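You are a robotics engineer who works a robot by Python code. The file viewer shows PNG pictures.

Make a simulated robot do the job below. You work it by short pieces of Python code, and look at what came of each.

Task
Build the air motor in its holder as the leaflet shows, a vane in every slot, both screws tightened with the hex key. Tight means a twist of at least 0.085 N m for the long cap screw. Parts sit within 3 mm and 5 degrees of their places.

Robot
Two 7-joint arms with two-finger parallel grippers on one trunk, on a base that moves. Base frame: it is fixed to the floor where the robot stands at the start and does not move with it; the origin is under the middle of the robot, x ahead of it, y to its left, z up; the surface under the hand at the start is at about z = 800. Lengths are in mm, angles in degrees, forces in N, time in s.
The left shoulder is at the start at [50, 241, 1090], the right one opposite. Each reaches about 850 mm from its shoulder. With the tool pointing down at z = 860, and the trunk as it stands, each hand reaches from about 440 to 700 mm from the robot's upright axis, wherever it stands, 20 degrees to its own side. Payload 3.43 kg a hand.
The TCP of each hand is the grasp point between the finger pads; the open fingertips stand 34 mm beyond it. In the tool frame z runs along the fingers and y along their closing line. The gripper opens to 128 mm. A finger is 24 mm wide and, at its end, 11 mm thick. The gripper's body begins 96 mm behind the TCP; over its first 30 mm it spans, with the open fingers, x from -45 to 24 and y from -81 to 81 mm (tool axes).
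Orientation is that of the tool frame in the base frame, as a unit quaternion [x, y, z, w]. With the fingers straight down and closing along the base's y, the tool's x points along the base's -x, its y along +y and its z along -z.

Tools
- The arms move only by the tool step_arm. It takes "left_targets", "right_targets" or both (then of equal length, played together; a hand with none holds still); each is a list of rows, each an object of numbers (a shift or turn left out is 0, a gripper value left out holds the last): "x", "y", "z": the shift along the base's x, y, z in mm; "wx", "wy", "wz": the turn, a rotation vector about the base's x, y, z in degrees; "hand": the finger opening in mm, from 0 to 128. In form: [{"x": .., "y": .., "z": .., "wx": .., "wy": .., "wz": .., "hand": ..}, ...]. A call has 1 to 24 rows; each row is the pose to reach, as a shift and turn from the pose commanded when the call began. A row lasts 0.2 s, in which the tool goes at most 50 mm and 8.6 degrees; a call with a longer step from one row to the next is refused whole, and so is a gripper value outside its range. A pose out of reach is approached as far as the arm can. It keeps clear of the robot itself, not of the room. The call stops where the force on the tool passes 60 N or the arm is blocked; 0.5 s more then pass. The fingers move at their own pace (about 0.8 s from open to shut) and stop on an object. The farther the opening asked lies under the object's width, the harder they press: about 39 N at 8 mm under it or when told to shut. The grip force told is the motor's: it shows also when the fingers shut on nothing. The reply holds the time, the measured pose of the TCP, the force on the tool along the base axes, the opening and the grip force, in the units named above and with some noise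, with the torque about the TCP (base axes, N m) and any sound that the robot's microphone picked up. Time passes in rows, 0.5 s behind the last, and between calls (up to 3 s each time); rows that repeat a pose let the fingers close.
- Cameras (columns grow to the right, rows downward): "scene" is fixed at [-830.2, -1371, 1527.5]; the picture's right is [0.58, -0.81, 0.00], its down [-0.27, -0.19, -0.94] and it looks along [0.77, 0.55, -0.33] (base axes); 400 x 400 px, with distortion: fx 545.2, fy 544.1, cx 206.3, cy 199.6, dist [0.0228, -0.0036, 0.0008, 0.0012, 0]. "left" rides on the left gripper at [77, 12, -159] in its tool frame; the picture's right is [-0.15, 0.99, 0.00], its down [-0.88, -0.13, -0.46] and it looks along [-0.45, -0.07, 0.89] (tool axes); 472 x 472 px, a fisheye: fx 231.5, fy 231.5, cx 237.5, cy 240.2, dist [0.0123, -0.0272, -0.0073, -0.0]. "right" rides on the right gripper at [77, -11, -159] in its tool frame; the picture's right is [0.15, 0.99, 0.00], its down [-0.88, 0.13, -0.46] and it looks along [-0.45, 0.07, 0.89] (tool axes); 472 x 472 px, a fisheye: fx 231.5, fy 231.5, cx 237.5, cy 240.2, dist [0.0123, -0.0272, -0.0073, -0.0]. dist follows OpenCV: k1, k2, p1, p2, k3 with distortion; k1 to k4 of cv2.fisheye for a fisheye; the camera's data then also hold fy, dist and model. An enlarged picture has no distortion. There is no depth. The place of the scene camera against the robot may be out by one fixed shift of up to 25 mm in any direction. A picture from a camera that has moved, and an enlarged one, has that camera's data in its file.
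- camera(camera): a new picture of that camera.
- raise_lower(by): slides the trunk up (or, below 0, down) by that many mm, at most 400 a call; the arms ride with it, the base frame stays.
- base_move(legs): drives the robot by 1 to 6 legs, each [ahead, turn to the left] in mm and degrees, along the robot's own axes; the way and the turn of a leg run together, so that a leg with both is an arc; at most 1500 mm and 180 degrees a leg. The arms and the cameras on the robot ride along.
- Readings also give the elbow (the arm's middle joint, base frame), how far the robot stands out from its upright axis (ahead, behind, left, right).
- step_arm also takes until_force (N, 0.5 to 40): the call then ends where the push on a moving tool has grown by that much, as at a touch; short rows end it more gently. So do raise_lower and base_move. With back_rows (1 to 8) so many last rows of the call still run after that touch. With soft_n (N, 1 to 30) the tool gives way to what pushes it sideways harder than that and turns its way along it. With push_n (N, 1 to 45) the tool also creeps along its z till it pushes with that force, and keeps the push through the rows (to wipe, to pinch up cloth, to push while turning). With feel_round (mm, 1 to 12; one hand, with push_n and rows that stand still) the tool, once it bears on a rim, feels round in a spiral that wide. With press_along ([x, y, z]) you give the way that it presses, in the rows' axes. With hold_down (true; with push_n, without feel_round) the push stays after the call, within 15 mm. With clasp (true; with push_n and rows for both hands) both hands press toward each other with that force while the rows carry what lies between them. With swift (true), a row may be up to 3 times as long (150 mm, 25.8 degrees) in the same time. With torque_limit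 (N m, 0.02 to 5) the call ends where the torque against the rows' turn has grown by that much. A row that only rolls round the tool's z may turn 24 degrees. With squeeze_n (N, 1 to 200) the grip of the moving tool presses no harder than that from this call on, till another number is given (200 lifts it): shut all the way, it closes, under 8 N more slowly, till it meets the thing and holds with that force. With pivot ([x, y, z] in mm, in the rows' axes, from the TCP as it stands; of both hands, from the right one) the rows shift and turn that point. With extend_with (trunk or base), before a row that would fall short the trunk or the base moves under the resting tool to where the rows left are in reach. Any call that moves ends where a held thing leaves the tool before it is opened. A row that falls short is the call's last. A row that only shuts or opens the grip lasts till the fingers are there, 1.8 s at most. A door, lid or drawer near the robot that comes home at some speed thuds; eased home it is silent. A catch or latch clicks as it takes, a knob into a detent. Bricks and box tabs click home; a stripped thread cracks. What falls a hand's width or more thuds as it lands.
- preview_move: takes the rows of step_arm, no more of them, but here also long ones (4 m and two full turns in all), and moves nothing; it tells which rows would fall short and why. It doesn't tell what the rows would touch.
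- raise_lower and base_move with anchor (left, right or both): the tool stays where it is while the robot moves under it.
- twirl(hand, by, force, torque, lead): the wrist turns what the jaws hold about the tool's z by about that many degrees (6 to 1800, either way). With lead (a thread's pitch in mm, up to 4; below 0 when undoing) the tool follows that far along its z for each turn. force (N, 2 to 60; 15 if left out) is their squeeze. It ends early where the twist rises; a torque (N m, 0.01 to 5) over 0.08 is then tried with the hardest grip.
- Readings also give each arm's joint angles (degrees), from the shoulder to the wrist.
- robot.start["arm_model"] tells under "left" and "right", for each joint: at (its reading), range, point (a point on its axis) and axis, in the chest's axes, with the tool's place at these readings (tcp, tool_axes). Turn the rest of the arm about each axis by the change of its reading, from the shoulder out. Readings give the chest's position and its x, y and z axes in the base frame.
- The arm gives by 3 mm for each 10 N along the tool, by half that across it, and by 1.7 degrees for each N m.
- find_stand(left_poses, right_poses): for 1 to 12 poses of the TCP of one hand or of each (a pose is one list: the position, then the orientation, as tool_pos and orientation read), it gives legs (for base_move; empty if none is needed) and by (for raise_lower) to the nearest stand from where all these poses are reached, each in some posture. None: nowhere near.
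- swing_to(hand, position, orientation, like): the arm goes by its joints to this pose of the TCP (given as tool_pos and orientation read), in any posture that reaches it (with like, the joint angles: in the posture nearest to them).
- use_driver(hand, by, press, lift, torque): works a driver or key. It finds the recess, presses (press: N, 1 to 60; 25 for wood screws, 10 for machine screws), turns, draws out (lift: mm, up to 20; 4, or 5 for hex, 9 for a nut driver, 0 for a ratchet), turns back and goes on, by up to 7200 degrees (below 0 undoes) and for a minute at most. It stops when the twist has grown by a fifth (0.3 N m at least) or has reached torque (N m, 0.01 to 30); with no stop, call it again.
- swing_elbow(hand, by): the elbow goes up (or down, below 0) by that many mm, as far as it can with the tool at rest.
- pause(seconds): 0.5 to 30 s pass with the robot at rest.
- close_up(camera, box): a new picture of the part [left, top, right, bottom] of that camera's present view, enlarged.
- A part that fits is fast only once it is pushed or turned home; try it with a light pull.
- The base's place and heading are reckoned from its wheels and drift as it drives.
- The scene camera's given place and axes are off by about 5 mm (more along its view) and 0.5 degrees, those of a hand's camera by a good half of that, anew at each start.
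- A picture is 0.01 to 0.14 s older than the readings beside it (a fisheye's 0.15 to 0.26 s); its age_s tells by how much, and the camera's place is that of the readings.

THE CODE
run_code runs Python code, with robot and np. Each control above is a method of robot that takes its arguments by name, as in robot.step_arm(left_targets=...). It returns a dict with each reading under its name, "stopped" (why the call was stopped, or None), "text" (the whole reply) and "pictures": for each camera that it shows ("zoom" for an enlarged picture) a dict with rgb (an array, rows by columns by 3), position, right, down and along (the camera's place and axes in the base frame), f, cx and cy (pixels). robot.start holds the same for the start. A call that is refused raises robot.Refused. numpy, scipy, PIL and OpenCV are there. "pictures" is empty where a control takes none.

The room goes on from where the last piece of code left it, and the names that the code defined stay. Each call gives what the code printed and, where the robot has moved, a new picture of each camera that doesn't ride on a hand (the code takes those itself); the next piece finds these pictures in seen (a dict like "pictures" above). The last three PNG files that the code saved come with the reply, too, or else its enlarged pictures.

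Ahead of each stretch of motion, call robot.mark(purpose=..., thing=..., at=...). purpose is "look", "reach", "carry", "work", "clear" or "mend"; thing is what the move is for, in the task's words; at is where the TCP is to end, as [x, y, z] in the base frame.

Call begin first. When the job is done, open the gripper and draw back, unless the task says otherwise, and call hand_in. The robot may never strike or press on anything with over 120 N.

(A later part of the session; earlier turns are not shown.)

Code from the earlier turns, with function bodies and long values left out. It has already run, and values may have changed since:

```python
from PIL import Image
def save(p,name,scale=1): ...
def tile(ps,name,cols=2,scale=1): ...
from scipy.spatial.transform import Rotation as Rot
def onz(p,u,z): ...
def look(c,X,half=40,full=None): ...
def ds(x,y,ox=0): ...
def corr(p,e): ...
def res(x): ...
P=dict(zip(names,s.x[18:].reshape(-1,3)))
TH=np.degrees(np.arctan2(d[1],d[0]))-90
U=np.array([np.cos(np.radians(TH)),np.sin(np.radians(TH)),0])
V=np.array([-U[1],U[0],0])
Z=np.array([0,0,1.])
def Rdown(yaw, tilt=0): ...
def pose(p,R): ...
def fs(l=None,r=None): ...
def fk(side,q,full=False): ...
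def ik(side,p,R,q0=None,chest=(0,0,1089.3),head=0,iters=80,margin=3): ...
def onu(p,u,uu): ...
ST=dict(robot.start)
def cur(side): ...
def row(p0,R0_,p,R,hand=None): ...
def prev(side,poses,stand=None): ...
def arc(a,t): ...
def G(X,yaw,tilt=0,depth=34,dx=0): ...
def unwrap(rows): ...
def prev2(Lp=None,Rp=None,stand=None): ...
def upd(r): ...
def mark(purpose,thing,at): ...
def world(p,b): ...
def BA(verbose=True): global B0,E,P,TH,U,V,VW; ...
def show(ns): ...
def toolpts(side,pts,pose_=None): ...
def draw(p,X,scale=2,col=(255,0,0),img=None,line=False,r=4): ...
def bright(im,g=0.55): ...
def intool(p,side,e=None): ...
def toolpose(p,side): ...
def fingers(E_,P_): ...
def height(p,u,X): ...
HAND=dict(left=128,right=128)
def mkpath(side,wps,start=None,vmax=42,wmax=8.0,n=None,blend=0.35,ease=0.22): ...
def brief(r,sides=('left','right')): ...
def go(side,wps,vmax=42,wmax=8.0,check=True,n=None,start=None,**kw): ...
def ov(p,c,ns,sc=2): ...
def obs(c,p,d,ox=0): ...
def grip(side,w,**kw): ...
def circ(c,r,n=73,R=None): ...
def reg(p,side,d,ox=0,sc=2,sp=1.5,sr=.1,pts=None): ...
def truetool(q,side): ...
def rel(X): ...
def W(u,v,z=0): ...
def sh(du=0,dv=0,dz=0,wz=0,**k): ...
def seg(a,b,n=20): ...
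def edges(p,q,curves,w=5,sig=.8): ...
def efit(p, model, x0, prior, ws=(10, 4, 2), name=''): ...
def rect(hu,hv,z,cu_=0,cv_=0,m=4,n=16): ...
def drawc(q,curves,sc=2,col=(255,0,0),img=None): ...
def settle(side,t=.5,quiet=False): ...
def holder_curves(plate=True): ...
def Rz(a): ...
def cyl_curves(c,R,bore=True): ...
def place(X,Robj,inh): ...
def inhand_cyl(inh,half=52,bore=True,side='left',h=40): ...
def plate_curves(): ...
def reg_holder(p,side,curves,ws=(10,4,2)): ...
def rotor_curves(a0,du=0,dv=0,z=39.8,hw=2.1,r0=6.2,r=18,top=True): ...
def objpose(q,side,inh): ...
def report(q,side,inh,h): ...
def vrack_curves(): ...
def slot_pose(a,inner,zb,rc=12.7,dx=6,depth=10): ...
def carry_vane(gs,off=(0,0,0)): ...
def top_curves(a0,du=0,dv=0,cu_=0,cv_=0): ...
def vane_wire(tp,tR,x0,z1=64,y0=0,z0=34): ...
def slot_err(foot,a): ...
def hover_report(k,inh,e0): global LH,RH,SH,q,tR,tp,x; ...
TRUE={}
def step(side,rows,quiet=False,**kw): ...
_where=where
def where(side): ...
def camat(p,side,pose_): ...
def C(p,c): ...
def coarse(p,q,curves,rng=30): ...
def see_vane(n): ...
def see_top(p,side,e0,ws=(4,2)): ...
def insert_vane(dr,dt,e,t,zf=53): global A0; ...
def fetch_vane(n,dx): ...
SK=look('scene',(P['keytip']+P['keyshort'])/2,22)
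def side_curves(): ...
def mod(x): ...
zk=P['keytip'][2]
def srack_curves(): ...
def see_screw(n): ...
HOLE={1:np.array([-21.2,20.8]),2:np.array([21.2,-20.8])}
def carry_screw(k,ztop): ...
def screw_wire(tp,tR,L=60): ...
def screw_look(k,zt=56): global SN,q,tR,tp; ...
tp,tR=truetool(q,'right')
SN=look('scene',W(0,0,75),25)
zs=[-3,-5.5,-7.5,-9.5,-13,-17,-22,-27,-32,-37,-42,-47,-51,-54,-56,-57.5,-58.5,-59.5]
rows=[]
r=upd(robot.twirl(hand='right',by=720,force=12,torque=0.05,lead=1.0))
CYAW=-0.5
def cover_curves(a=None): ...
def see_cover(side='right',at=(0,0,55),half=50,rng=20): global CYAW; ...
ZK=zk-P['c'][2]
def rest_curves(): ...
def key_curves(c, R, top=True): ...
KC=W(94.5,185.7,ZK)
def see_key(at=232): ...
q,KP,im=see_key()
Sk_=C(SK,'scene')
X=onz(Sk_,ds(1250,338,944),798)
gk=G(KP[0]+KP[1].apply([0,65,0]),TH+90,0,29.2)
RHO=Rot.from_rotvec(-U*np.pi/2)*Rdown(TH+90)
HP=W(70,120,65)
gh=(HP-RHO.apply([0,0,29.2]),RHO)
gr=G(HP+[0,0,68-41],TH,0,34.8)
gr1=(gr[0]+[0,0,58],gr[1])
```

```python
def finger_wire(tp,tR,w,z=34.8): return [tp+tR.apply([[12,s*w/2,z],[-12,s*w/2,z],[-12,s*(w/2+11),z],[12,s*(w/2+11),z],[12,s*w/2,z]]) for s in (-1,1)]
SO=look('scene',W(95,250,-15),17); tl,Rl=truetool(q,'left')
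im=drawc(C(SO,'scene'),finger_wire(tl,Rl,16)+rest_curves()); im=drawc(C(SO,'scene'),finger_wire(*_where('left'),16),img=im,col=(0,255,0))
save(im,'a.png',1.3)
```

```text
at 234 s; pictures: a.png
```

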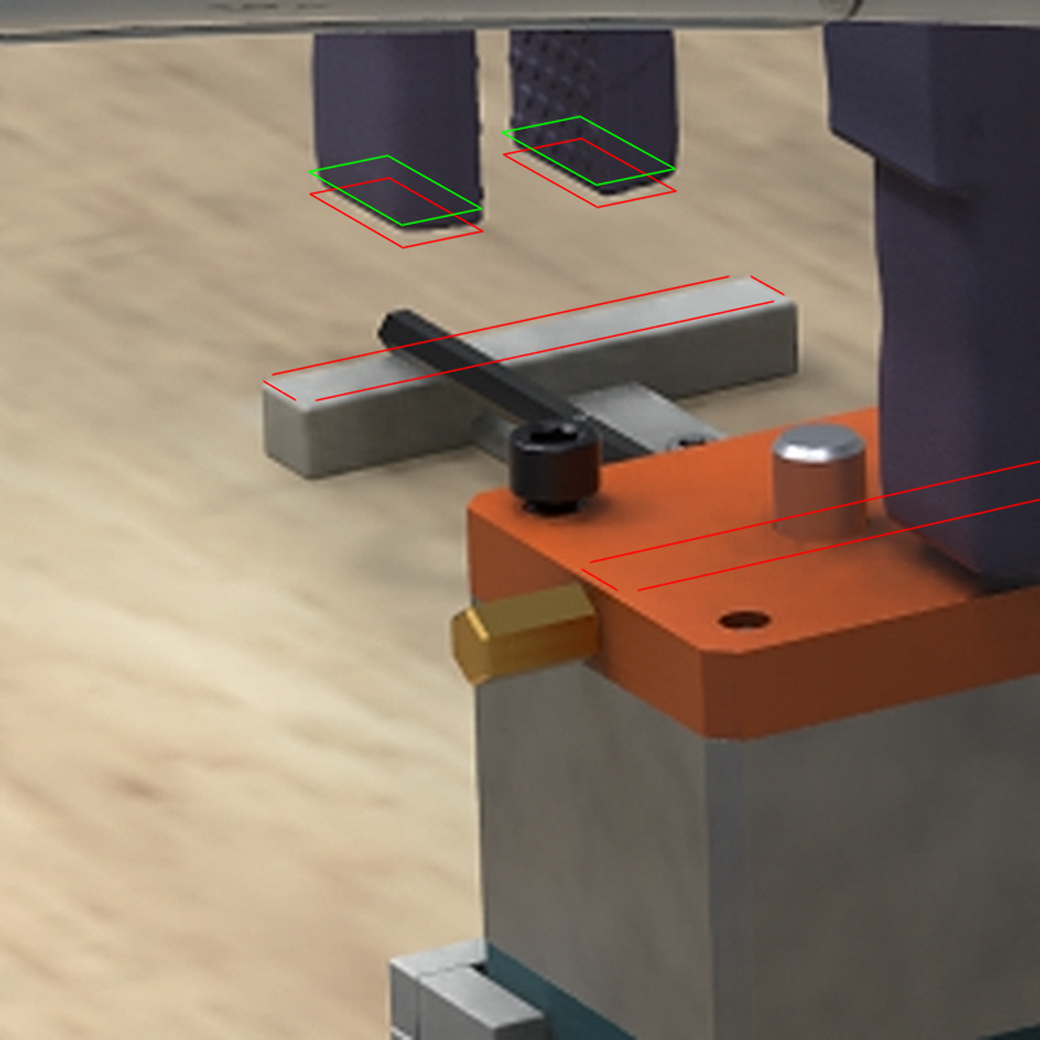

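```python
KS=1.012
def see_key(at=232,withkey=True):
    p=look('left',W(103,at,ZK),62); q0=C(p,'left'); o=W(100,240,ZK)
    S=lambda cv_,s:[o+(X-o)*s for X in cv_]
    q0,b=coarse(p,q0,S(rest_curves()+(key_curves(KC,Rz(TH)) if withkey else []),KS),16)
    def mod(x):
        q=dict(q0); q['position']=q0['position']+x[:3]
        return q,S(rest_curves()+(key_curves(KC+x[3]*U+x[4]*V,Rz(TH+x[5])) if withkey else []),KS+x[6])
    q0['position']=q0['position']+(C(p,'left')['position'][2]-q0['position'][2])*Z
    x=efit(p,mod,np.zeros(7),np.array([1.5,1.5,.2,.7,.7,1,.01]),ws=(6,3,2),name='key %s'%(b,)); q,cv_=mod(x)
    return q,(o+(KC+x[3]*U+x[4]*V-o)*(KS+x[6]),Rz(TH+x[5])),drawc(q,cv_)
q,KP,im=see_key(); TRUE['left']=truetool(q,'left'); print(rel(TRUE['left'][0]),rel(KP[0]))
gk=G(KP[0]+KP[1].apply([0,64.5,0]),TH+90,0,28.8)
mark('reach','hex key',gk[0])
go('left',[gk],vmax=18,quiet=True); settle('left')
q,KP2,im2=see_key(); tl,Rl=truetool(q,'left'); print('err',rel(tl)-rel(gk[0]))
if np.linalg.norm(tl-gk[0])<1.5 and abs(ST['left_mean force'][2])<1.5:
    TRUE['left']=(tl,Rl); grip('left',0)
LP=look('left',W(103,225,ZK),62)
tile([im2,np.array(Image.fromarray(LP['rgb']).resize((944,944),Image.LANCZOS))],'a.png'); save(look('scene',W(95,250,-15),17),'b.png',2.3)
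```

```text
fit key (-2, 0) [ 0.94 -0.13 -0.    0.64  0.68 -0.11  0.  ] inl 115 / 196 med 0.15
[ 96.06 251.73  33.95] [ 95.07 185.61 -28.42]
time_s: 235.5 | L.tool_pos: [615.0, -45.9, 840.1] | L.orientation: [-0.58, 0.815, 0.002, -0.001] | L.ft_force: [-0.1, -0.3, 0.2] | L.mean force: [0.15, 0.22, -0.15] | L.ft_torque: [-0.04, -0.01, 0.02] | L.grip_width: 15.6 | L.grasp_force: 0.1 | L.joint angles: [88.2, 34.7, -89.9, 95.4, -91.4, 89.4, -28.3] | stops so far: 1 | chest [112.7, -21.6, 1088.0]
fit key (-3, 0) [ 0.68  0.06  0.    0.55  0.44  0.1  -0.  ] inl 101 / 196 med 0.19
err [-0.06  0.38  0.  ]
time_s: 236.3 | L.tool_pos: [615.0, -45.9, 840.2] | L.orientation: [-0.58, 0.815, 0.002, -0.001] | L.ft_force: [-0.1, -0.1, 0.5] | L.mean force: [-0.17, 0.11, 0.29] | L.ft_torque: [-0.01, 0.02, 0.01] | L.grip_width: 4.5 | L.grasp_force: 38.7 | L.joint angles: [88.2, 34.7, -89.9, 95.4, -91.4, 89.4, -28.3] | left joints allow a turn about the tool's z of: [140.0, -200.0] | stops so far: 1 | chest [112.8, -21.6, 1088.0]
at 236 s; pictures: scene, a.png, b.png
```

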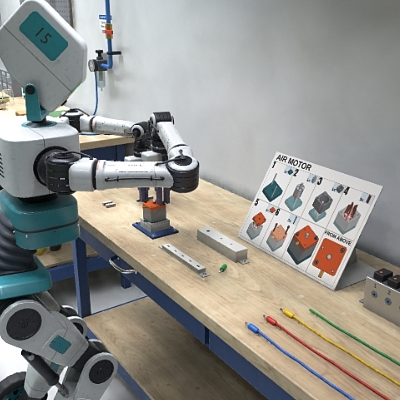

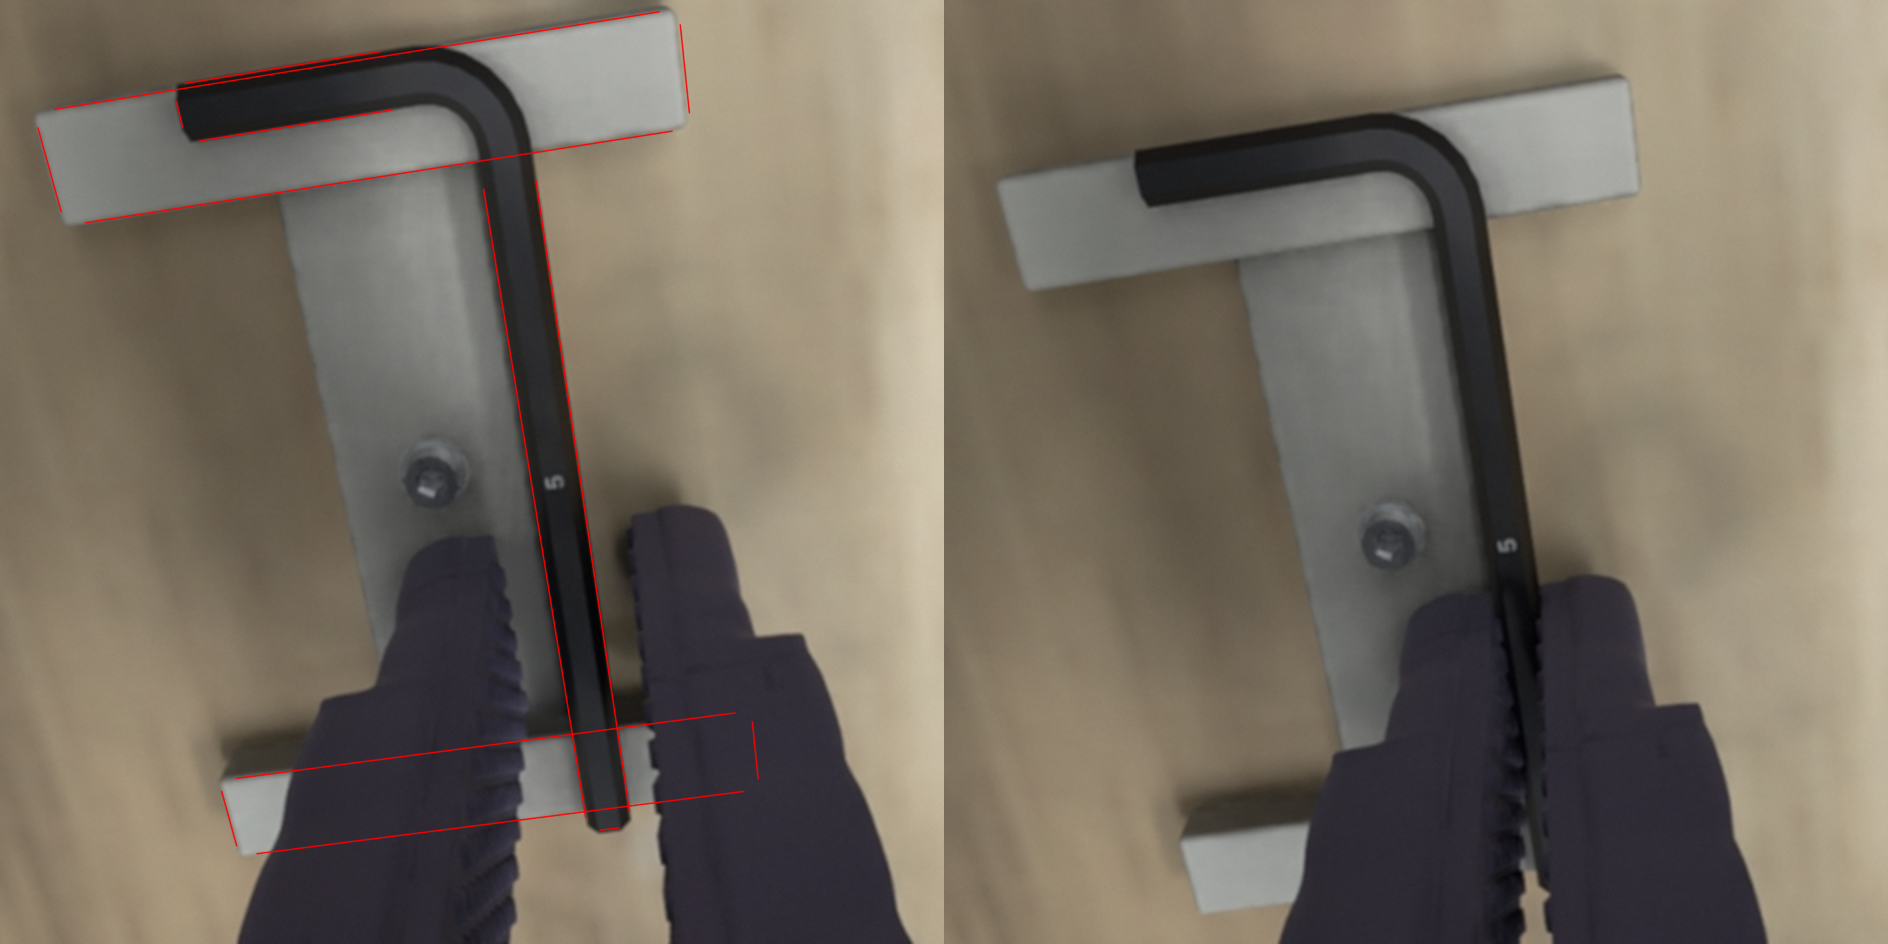

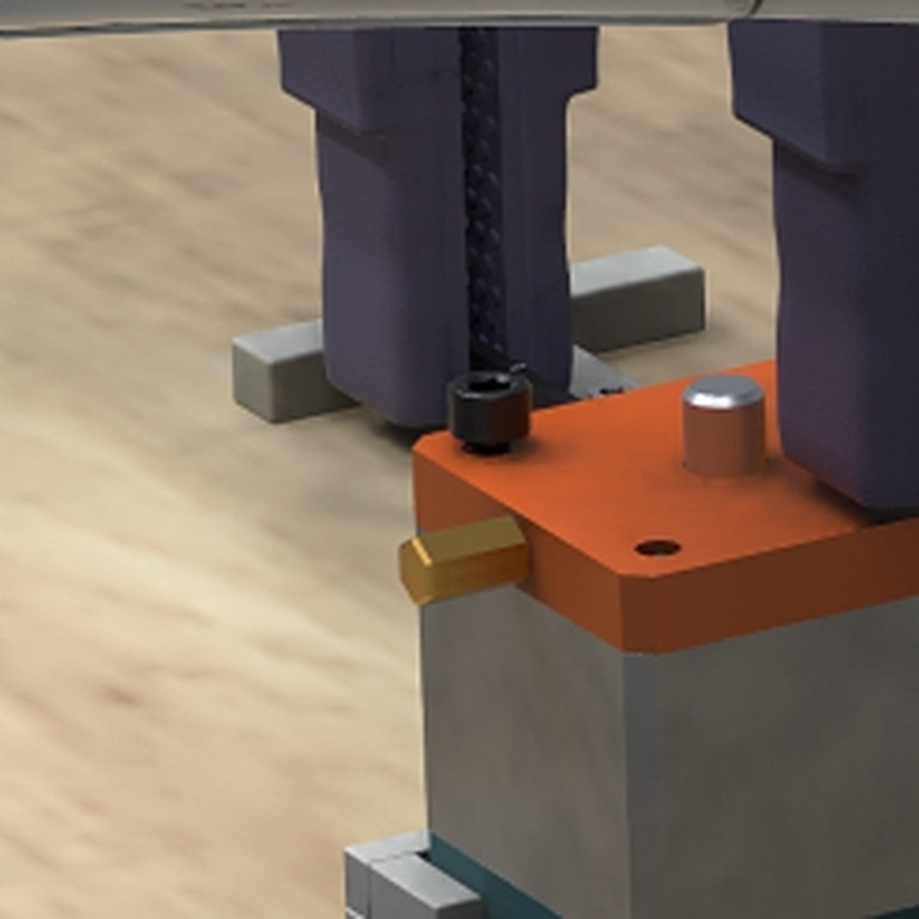

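```python
def go2(Lw,Rw,n=None,**kw):
    a=mkpath('left',Lw,vmax=30,wmax=7.5); b=mkpath('right',Rw,vmax=30,wmax=7.5); n=n or max(len(a),len(b))
    a=mkpath('left',Lw,vmax=30,wmax=7.5,n=n); b=mkpath('right',Rw,vmax=30,wmax=7.5,n=n)
    t=robot.preview_move(left_targets=a,right_targets=b)['text']
    if 'every row is in reach' not in t: raise RuntimeError(t)
    r=upd(robot.step_arm(left_targets=a,right_targets=b,**kw))
    for side,w,rows in (('left',Lw,a),('right',Rw,b)):
        if r['stopped']: TRUE.pop(side,None)
        else: TRUE[side]=(np.array(w[-1][0]),w[-1][1])
        if 'hand' in rows[-1]: HAND[side]=rows[-1]['hand']
    return r
KGRASP=TRUE['left']
pl,Rl=where('left'); pr,Rr_=where('right')
gr=G(HP+[0,0,67.7-41],TH,0,34.8); gr1=(gr[0]+[0,0,56],gr[1])
mark('carry','hex key',gh[0])
r=go2([(pl+[0,0,35],Rl),gh],[(pr+[0,0,35],Rr_),(gr1[0]-45*V-10*U,Rdown(TH-15),26),gr1],squeeze_n=200); print(r['stopped'])
r=upd(robot.pause(seconds=.5)); brief(r)
def key_wire(c,R):
    T=lambda X:R.apply(np.array(X,float))+c
    return [T(seg([s*2.87,11,0],[s*2.87,50,0],24)) for s in (-1,1)]+[T(seg([s*2.87,80,0],[s*2.87,92,0],8)) for s in (-1,1)]+[T(seg([11,s*2.87,0],[32,s*2.87,0],12)) for s in (-1,1)]+[T(seg([-1.3,93.3,0],[1.3,93.3,0],4)),T(seg([33.7,-1.3,0],[33.7,1.3,0],4))]
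KIN=(KGRASP[1].inv().apply(KP2[0]-KGRASP[0])*[1,0,1],KGRASP[1].inv()*KP2[1]); print(KIN[0])
pl,Rl=where('left'); kw_=key_wire(pl+Rl.apply(KIN[0]),Rl*KIN[1])
RQ=look('right',HP+[0,0,35],55); LQ=look('left',HP+[0,0,55],70); SQ=look('scene',HP+[0,0,40],25)
fw=finger_wire(*where('right'),26)
tile([drawc(C(RQ,'right'),kw_),drawc(C(LQ,'left'),kw_+fw)],'a.png'); save(drawc(C(SQ,'scene'),kw_+fw,2.5),'b.png')
```

```text
None
time_s: 240.7 | L.tool_pos: [557.3, -134.7, 903.3] | L.orientation: [-0.411, 0.577, -0.407, -0.577] | L.ft_force: [0.2, 0.1, 0.1] | L.mean force: [0.23, 0.16, -0.12] | L.ft_torque: [0.03, -0.01, -0.03] | L.grip_width: 4.5 | L.grasp_force: 38.9 | L.joint angles: [38.8, 45.5, -51.8, 94.1, -33.1, 52.2, -90.4] | R.tool_pos: [547.2, -161.6, 1020.9] | R.orientation: [0.171, 0.985, 0.0, -0.001] | R.ft_force: [0.7, 0.3, -0.7] | R.mean force: [0.33, -0.44, -0.04] | R.ft_torque: [0.0, 0.01, 0.03] | R.grip_width: 25.8 | R.grasp_force: 0.1 | R.joint angles: [109.6, 5.5, -85.7, 74.0, -72.7, 101.1, -109.6] | stops so far: 1 | chest [112.8, -20.2, 1089.0]
[64.95  0.   28.8 ]
at 241 s; pictures: scene, a.png, b.png
```

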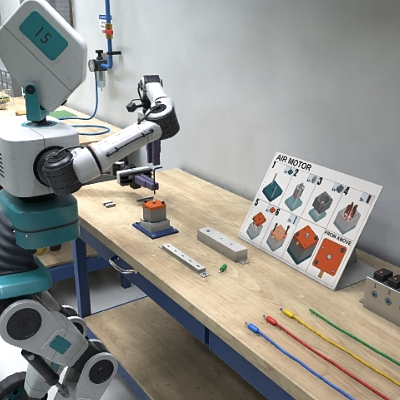

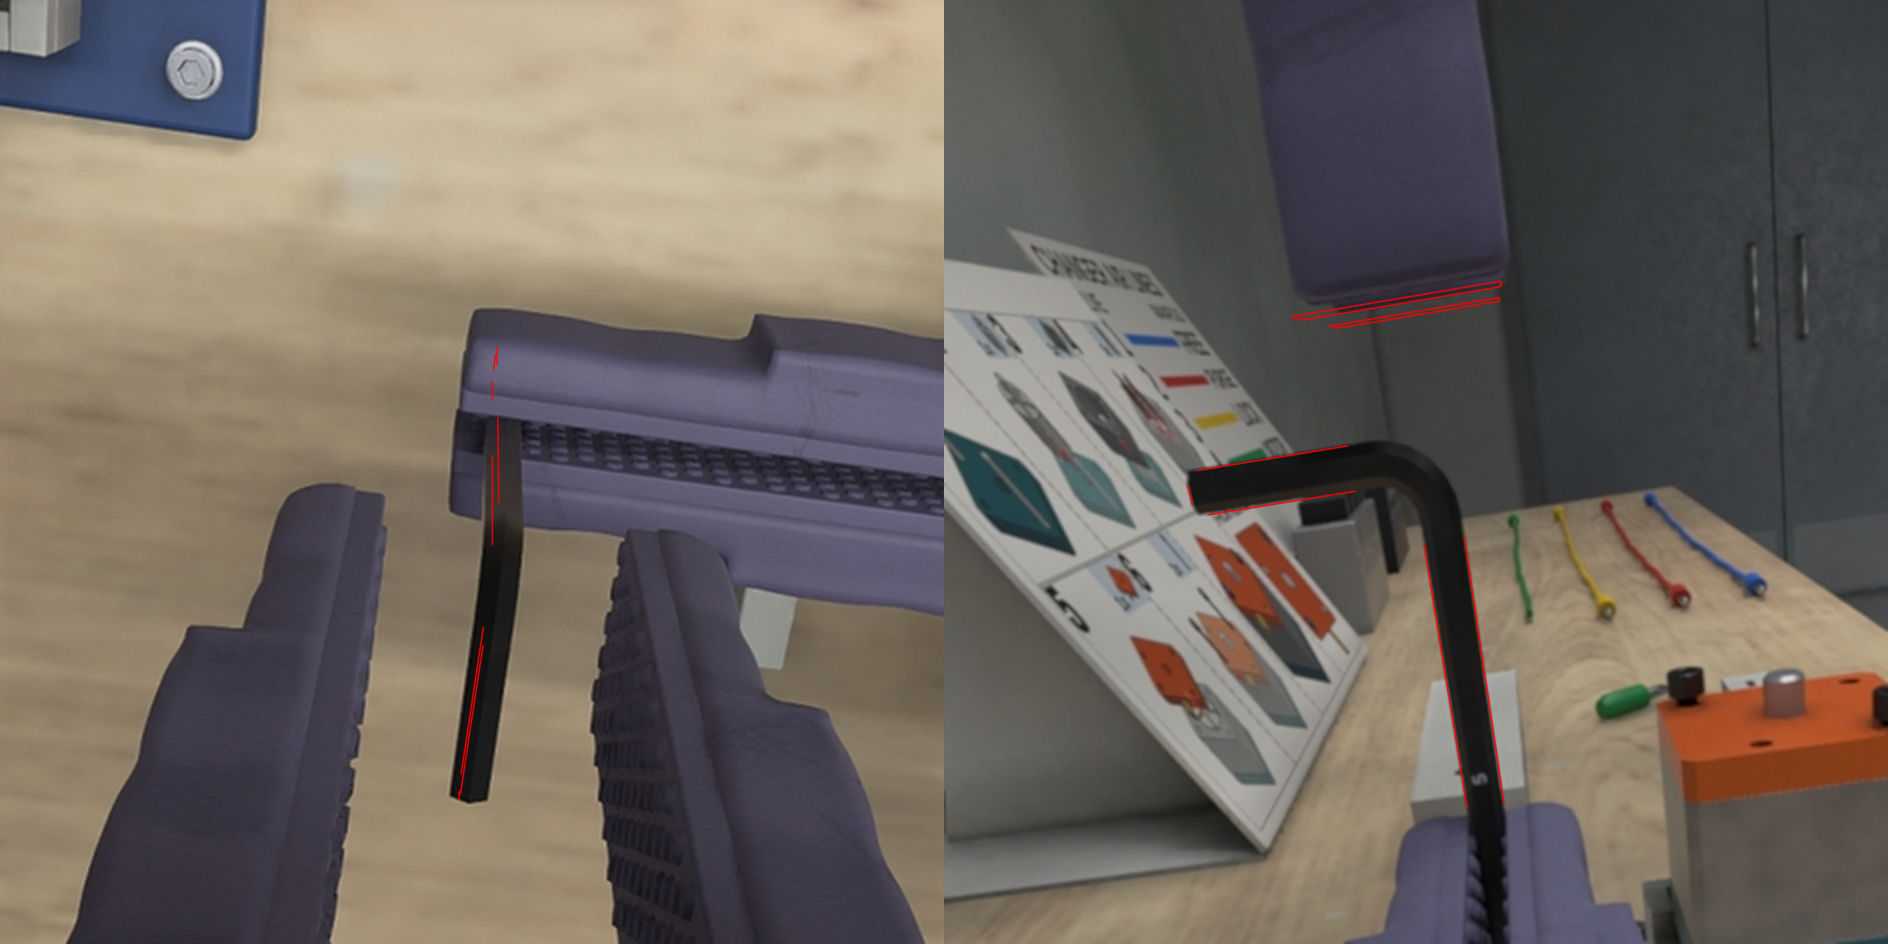

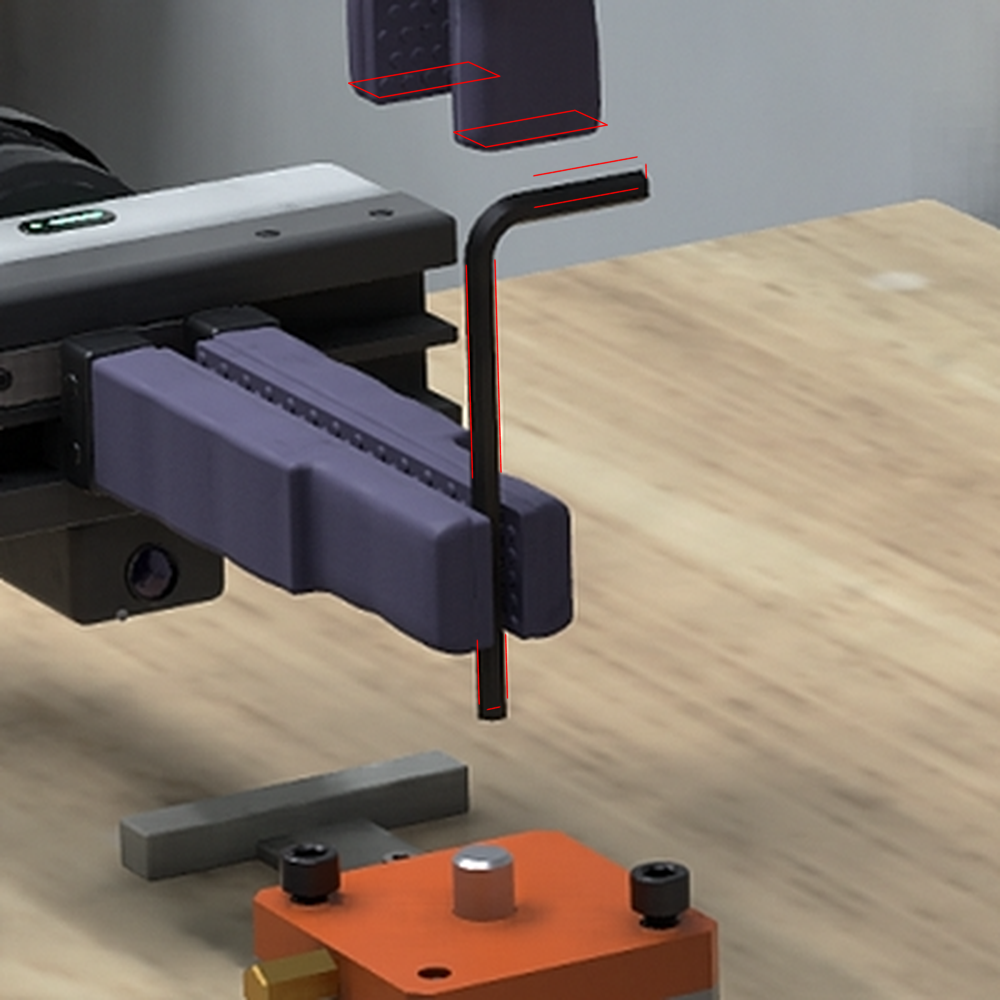

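```python
tg=gr[0]+.4*U+1.1*V-[0,0,1.5]
mark('reach','hex key',tg)
go('right',[(tg,gr[1],16)],vmax=22,quiet=True); settle('right')
RQ=look('right',HP+[0,0,35],55); LQ=look('left',HP+[0,0,45],55); SQ=look('scene',HP+[0,0,40],25)
t=intool(RQ,'right'); axis=[seg([0,s*2.5,0],[0,s*2.5,50],10) for s in (-1,1)]
fw=finger_wire(*where('right'),16)
tile([drawc(t,axis),drawc(C(LQ,'left'),kw_+fw)],'a.png'); save(drawc(C(SQ,'scene'),kw_+fw,2.5),'b.png')
```

```text
time_s: 242.3 | R.tool_pos: [548.0, -159.2, 964.8] | R.orientation: [0.171, 0.985, 0.0, -0.001] | R.ft_force: [-0.2, -0.7, -0.2] | R.mean force: [0.14, 0.45, -0.01] | R.ft_torque: [-0.02, 0.01, -0.01] | R.grip_width: 15.5 | R.grasp_force: 0.0 | R.joint angles: [104.3, 6.9, -88.6, 79.1, -76.5, 95.8, -107.5] | stops so far: 1 | chest [112.8, -20.2, 1089.0]
at 242 s; pictures: scene, a.png, b.png
```

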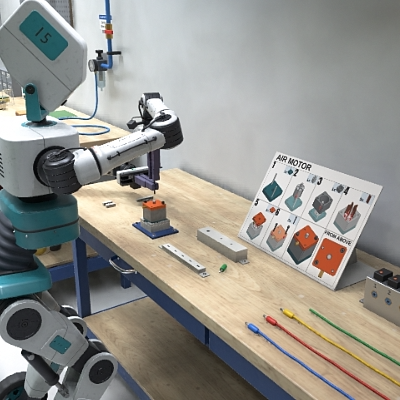

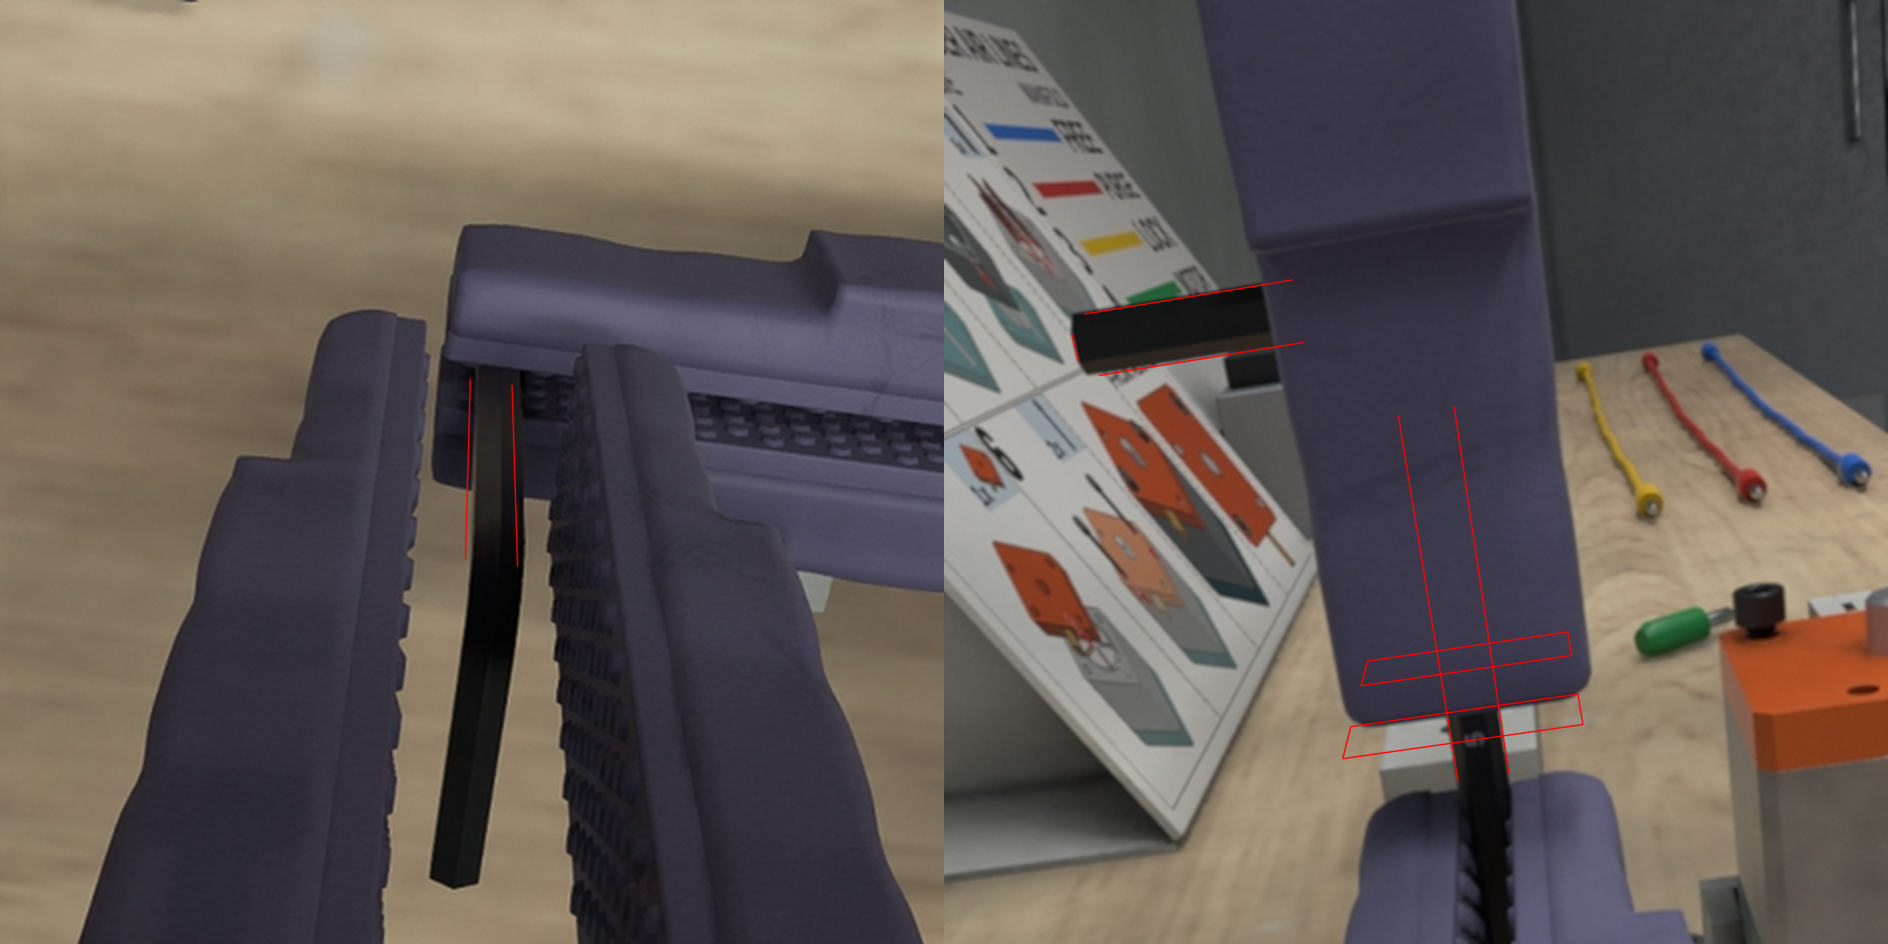

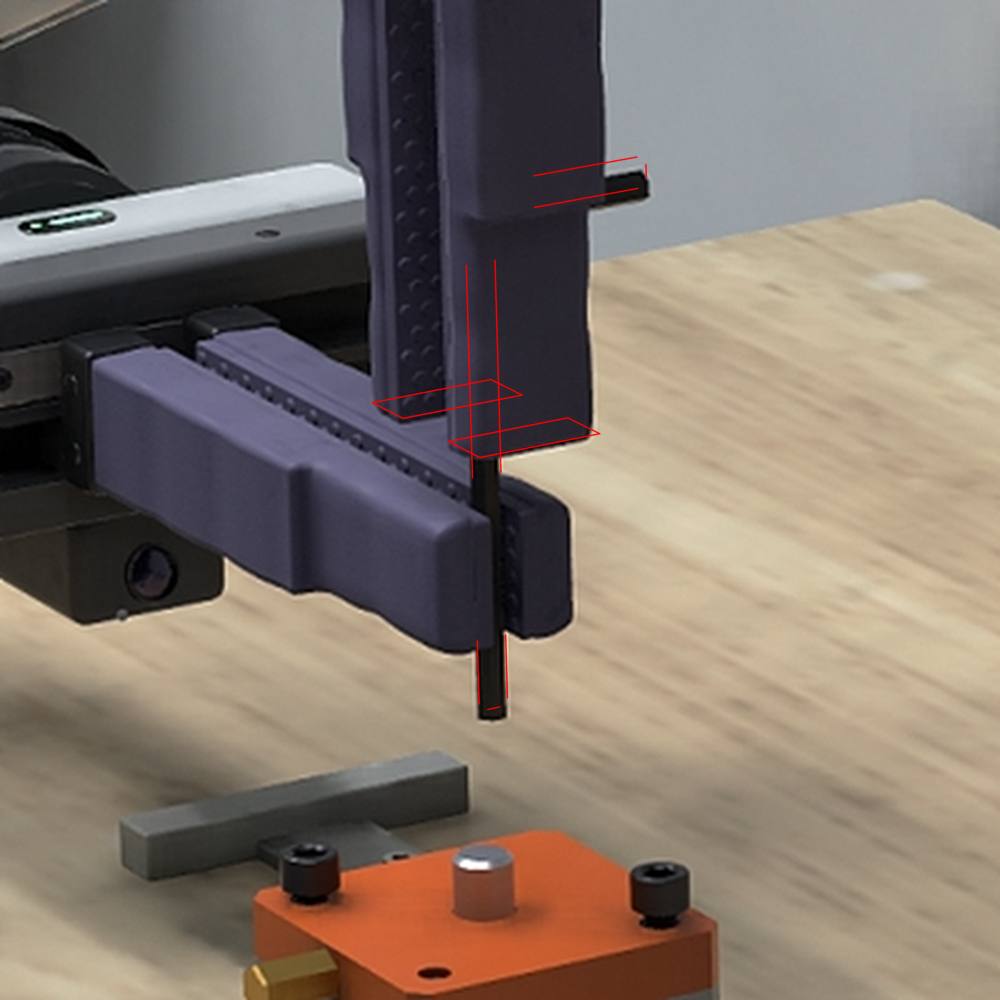

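```python
step('right',[sh(0,.6,0),sh(0,.6,0,hand=0.)],squeeze_n=200)
assert 2.5<ST['right_grip_width']<6 and ST['right_grasp_force']>30
RHAND=where('right'); LHAND=where('left')
mark('clear','hex key',LHAND[0]+45*V)
grip('left',22,quiet=True)
go('left',[(LHAND[0]+45*V,LHAND[1])],vmax=25,quiet=True)
KT=90.5
g=G(W(*HOLE[1],58+8),TH,0,KT)
mark('carry','hex key',g[0])
p0,Ra=where('right')
go('right',[(p0+[0,0,30]-20*V-15*U,Ra),(g[0]+[0,0,16]+12*V+12*U,Ra),g],vmax=26,quiet=True); settle('right')
def keytip_wire(tp,tR,o=(0,0)):
    return [circ(tp+tR.apply([o[0],o[1],KT]),2.887,7,tR)]+[tp+tR.apply([[o[0]+s*2.887,o[1],40],[o[0]+s*2.887,o[1],KT]]) for s in (-1,1)]
def key_look(k,zt):
    global q,tp,tR,SN,ql
    q=see_cover(at=(*(HOLE[k]*.6),60),half=45); tp,tR=truetool(q,'right'); print('tool',rel(tp),'tip',rel(tp+tR.apply([0,0,KT])),'hole',HOLE[k],'lean',tR.apply([0,0,1])[:2]*57.3)
    SN=look('scene',W(*(HOLE[k]*.5),62),20); hw=[circ(W(*HOLE[k],zt),4.5,25)]; kw=keytip_wire(tp,tR)
    pl_=look('left',W(0,0,62),36); ql=C(pl_,'left')
    cv_=cover_curves()+cyl_curves(W(0,0,40),Rz(TH+CYAW))[-1:]; ql,b=coarse(pl_,ql,cv_,14)
    tile([bright(drawc(q,cover_curves()+hw+kw[:1]),.7),drawc(ql,cover_curves()+hw+kw)],'a.png'); save(drawc(C(SN,'scene'),cover_curves()+hw+kw,2.5),'b.png')
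    tile([bright(q['rgb']),bright(pl_['rgb'],.8)],'c.png',2,2)
key_look(1,58)
```

```text
time_s: 243.2 | R.tool_pos: [549.0, -160.2, 964.6] | R.orientation: [0.171, 0.985, 0.001, 0.0] | R.ft_force: [0.4, 0.0, 0.9] | R.ft_torque: [0.07, -0.03, 0.04] | R.grip_width: 4.2 | R.grasp_force: 39.0 | R.joint angles: [104.3, 6.9, -88.6, 79.1, -76.5, 95.7, -107.5] | right joints allow a turn about the tool's z of: [310.0, -60.0] | stops so far: 1 | chest [112.8, -20.2, 1089.0]
time_s: 247.5 | R.tool_pos: [429.1, -224.7, 996.1] | R.orientation: [0.171, 0.985, 0.0, -0.001] | R.ft_force: [0.7, 0.3, -0.3] | R.mean force: [0.09, 0.02, -0.32] | R.ft_torque: [0.03, 0.02, -0.02] | R.grip_width: 4.1 | R.grasp_force: 39.1 | R.joint angles: [108.7, 28.8, -83.8, 110.0, -69.1, 98.4, -96.9] | stops so far: 1 | chest [112.8, -20.2, 1089.0]
fit cover (4, 6) [ 0.05  0.29 -0.33 -0.01  0.    0.    0.23] inl 54 / 107 med 0.13
tool [-21.84  20.1  156.29] tip [-21.82  20.11  65.79] hole [-20.93  21.07] lean [ 0.01 -0.  ]
at 248 s; pictures: scene, a.png, b.png, c.png
```

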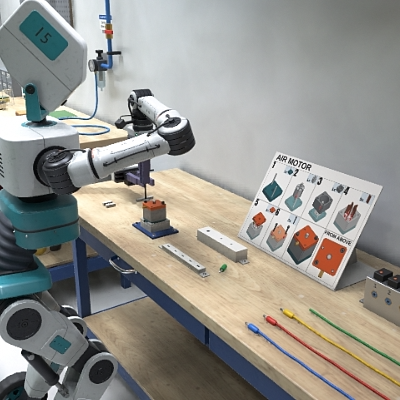

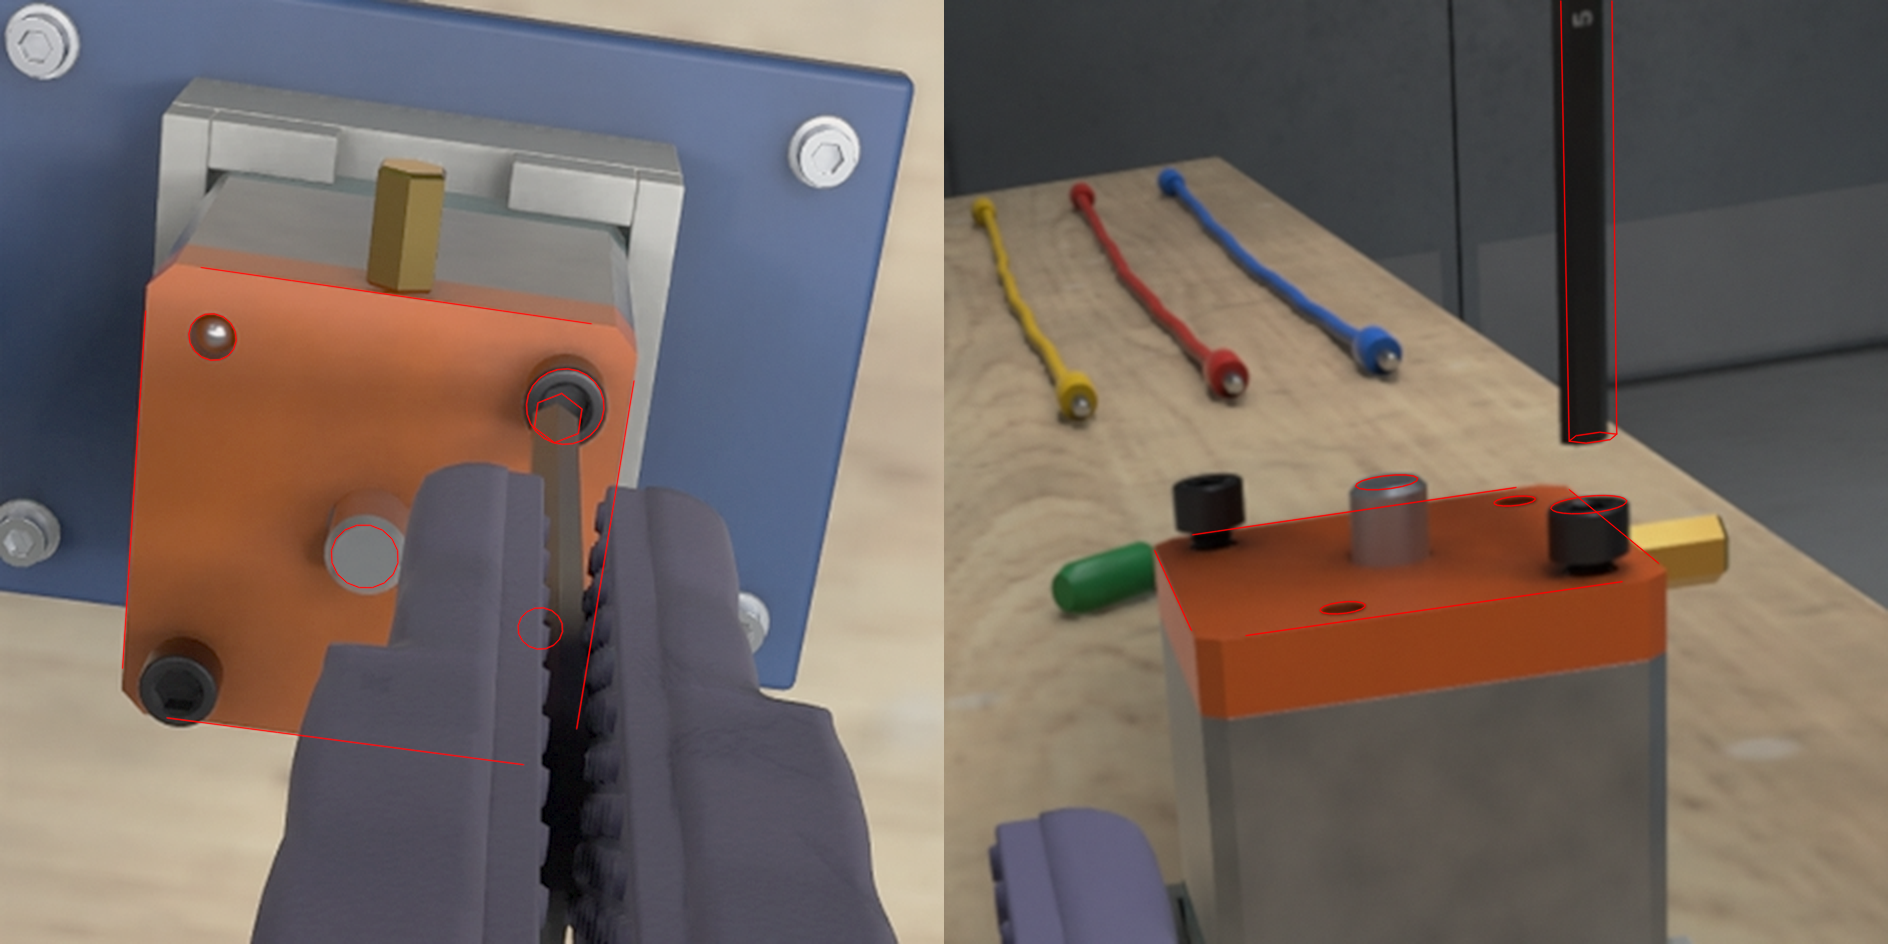

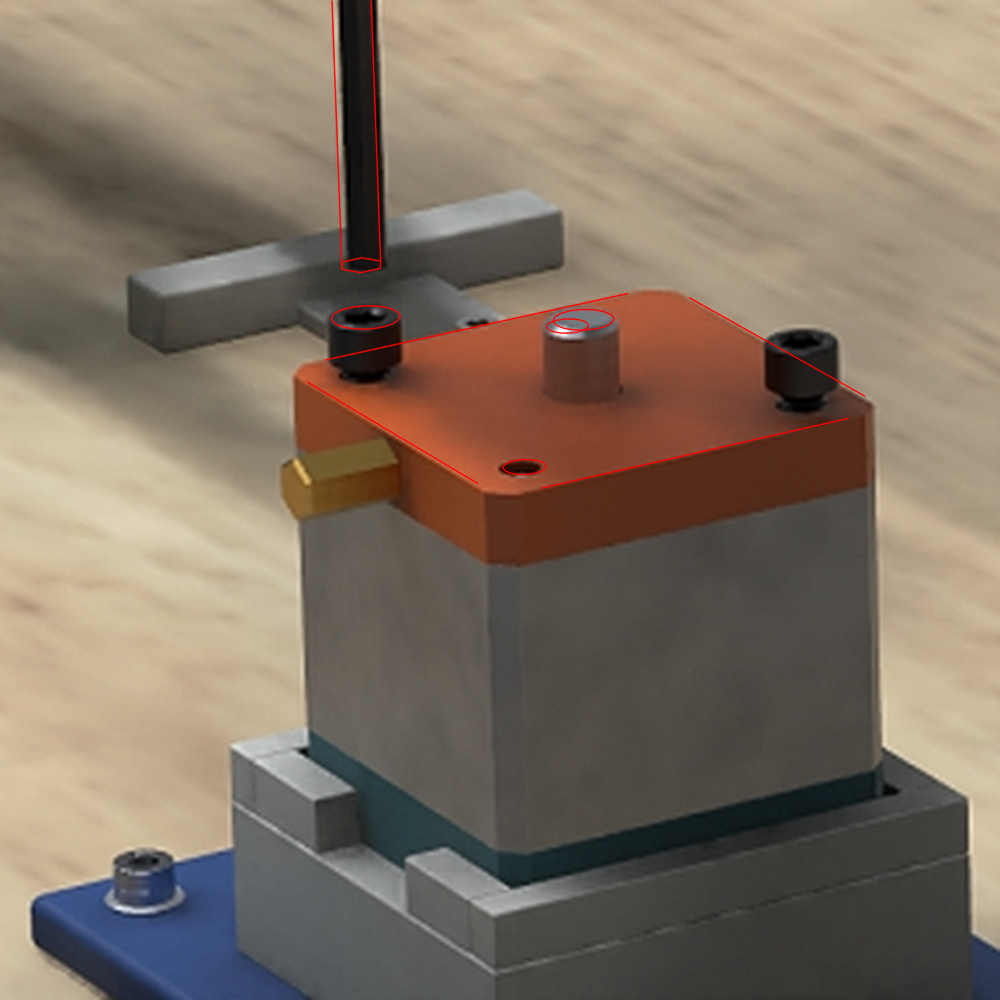

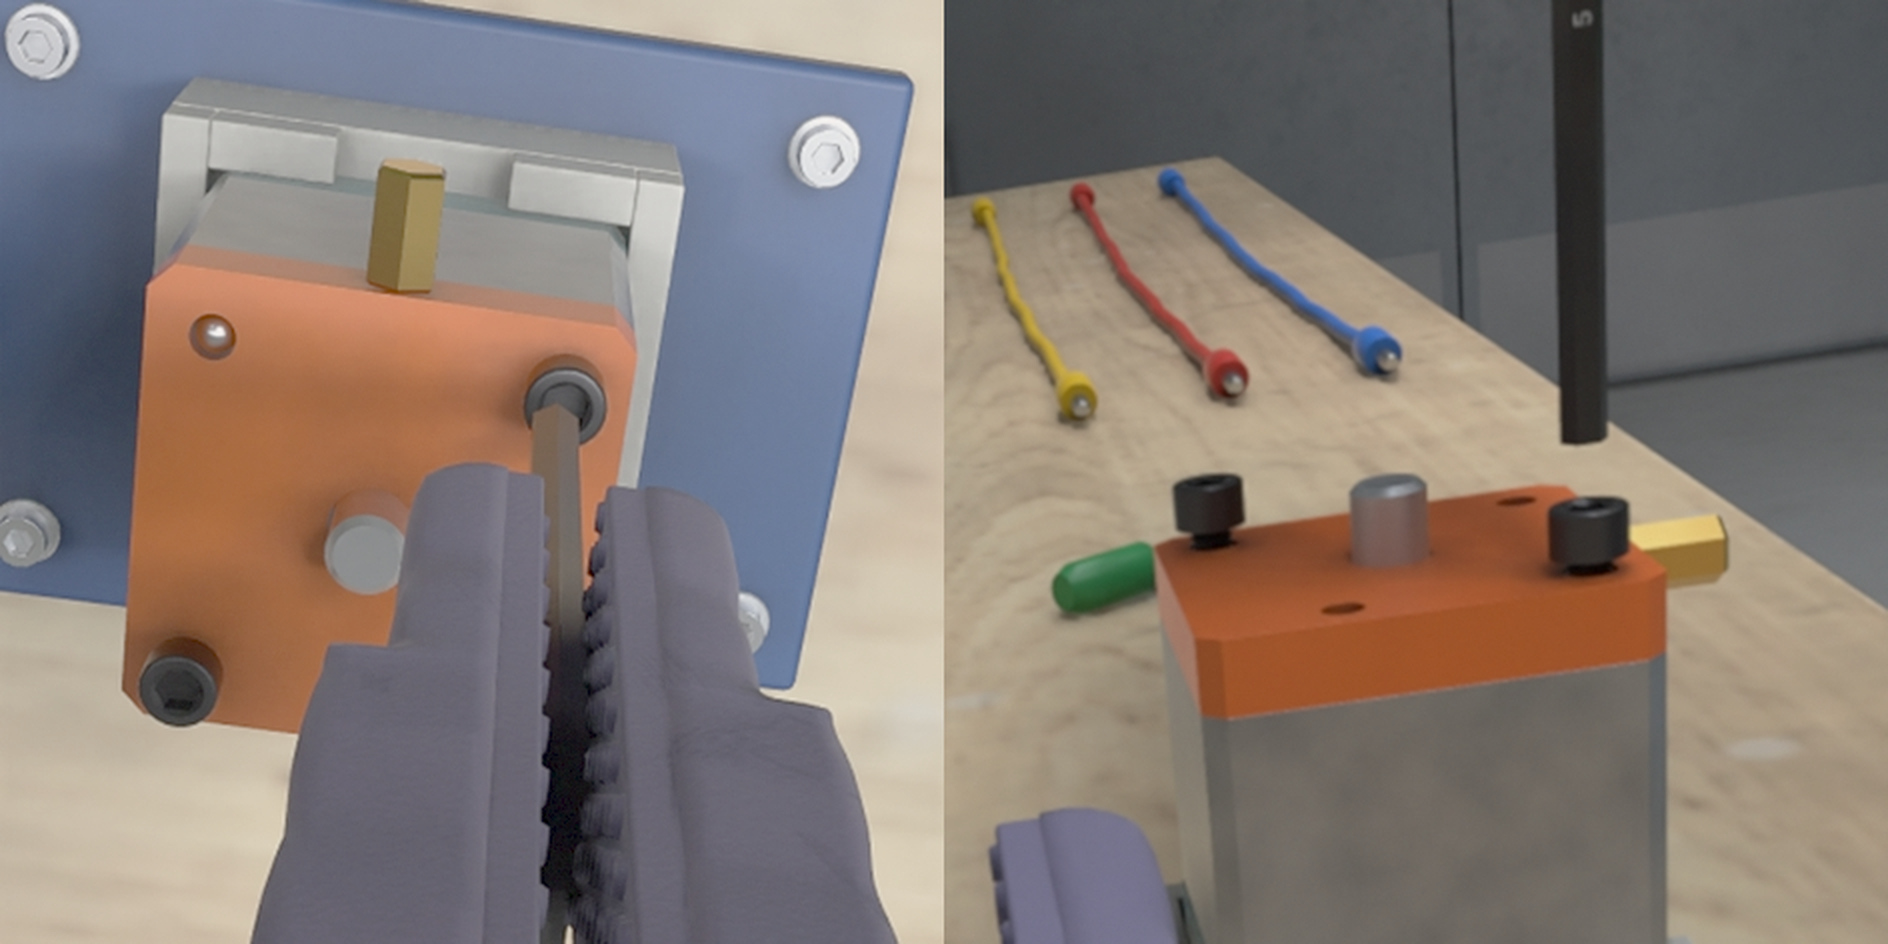

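```python
import inspect
mark('work','screw 1 with the hex key',W(-21.84,21.1,56-3+KT))
TRUE.pop('right',None)
r=upd(robot.use_driver(hand='right',by=1800,press=10,lift=5,torque=0.14))
print(r['text'])
```

```text
time_s: 304.1
left_tool_pos: [572.5, -91.4, 904.5]
left_orientation: [0.41, -0.577, 0.407, 0.578]
left_ft_force: [-0.4, -0.6, -0.5]
left_ft_torque: [0.0, 0.02, -0.02]
left_grip_width: 22.3
left_grasp_force: 0.0
left_joint angles: [36.6, 50.0, -48.4, 92.6, -29.9, 58.1, -92.4]
left_elbow: [449.5, 354.2, 926.4]
right_tool_pos: [427.5, -225.6, 991.4]
right_orientation: [0.792, -0.611, 0.003, 0.004]
right_ft_force: [0.1, -0.6, -0.1]
right_ft_torque: [0.04, 0.05, -0.01]
right_grip_width: 4.1
right_grasp_force: 39.2
right_joint angles: [122.8, 28.2, -100.0, 110.5, -61.3, 86.6, 134.0]
right_elbow: [255.8, -470.6, 1237.9]
trunk travel left (down, up): [-261.0, 140.0]
robot x, y, heading: [112.9, -21.5, -20.3]
stands out: [519.0, 280.0, 542.0, 431.0]
chest position: [113.0, -21.3, 1088.6]
chest axes: [[0.9384, -0.3454, 0.0], [0.3454, 0.9384, 0.0], [0.0, 0.0, 1.0]]
stops so far: 1
turned: 654.0
at 304 s; pictures: scene
```

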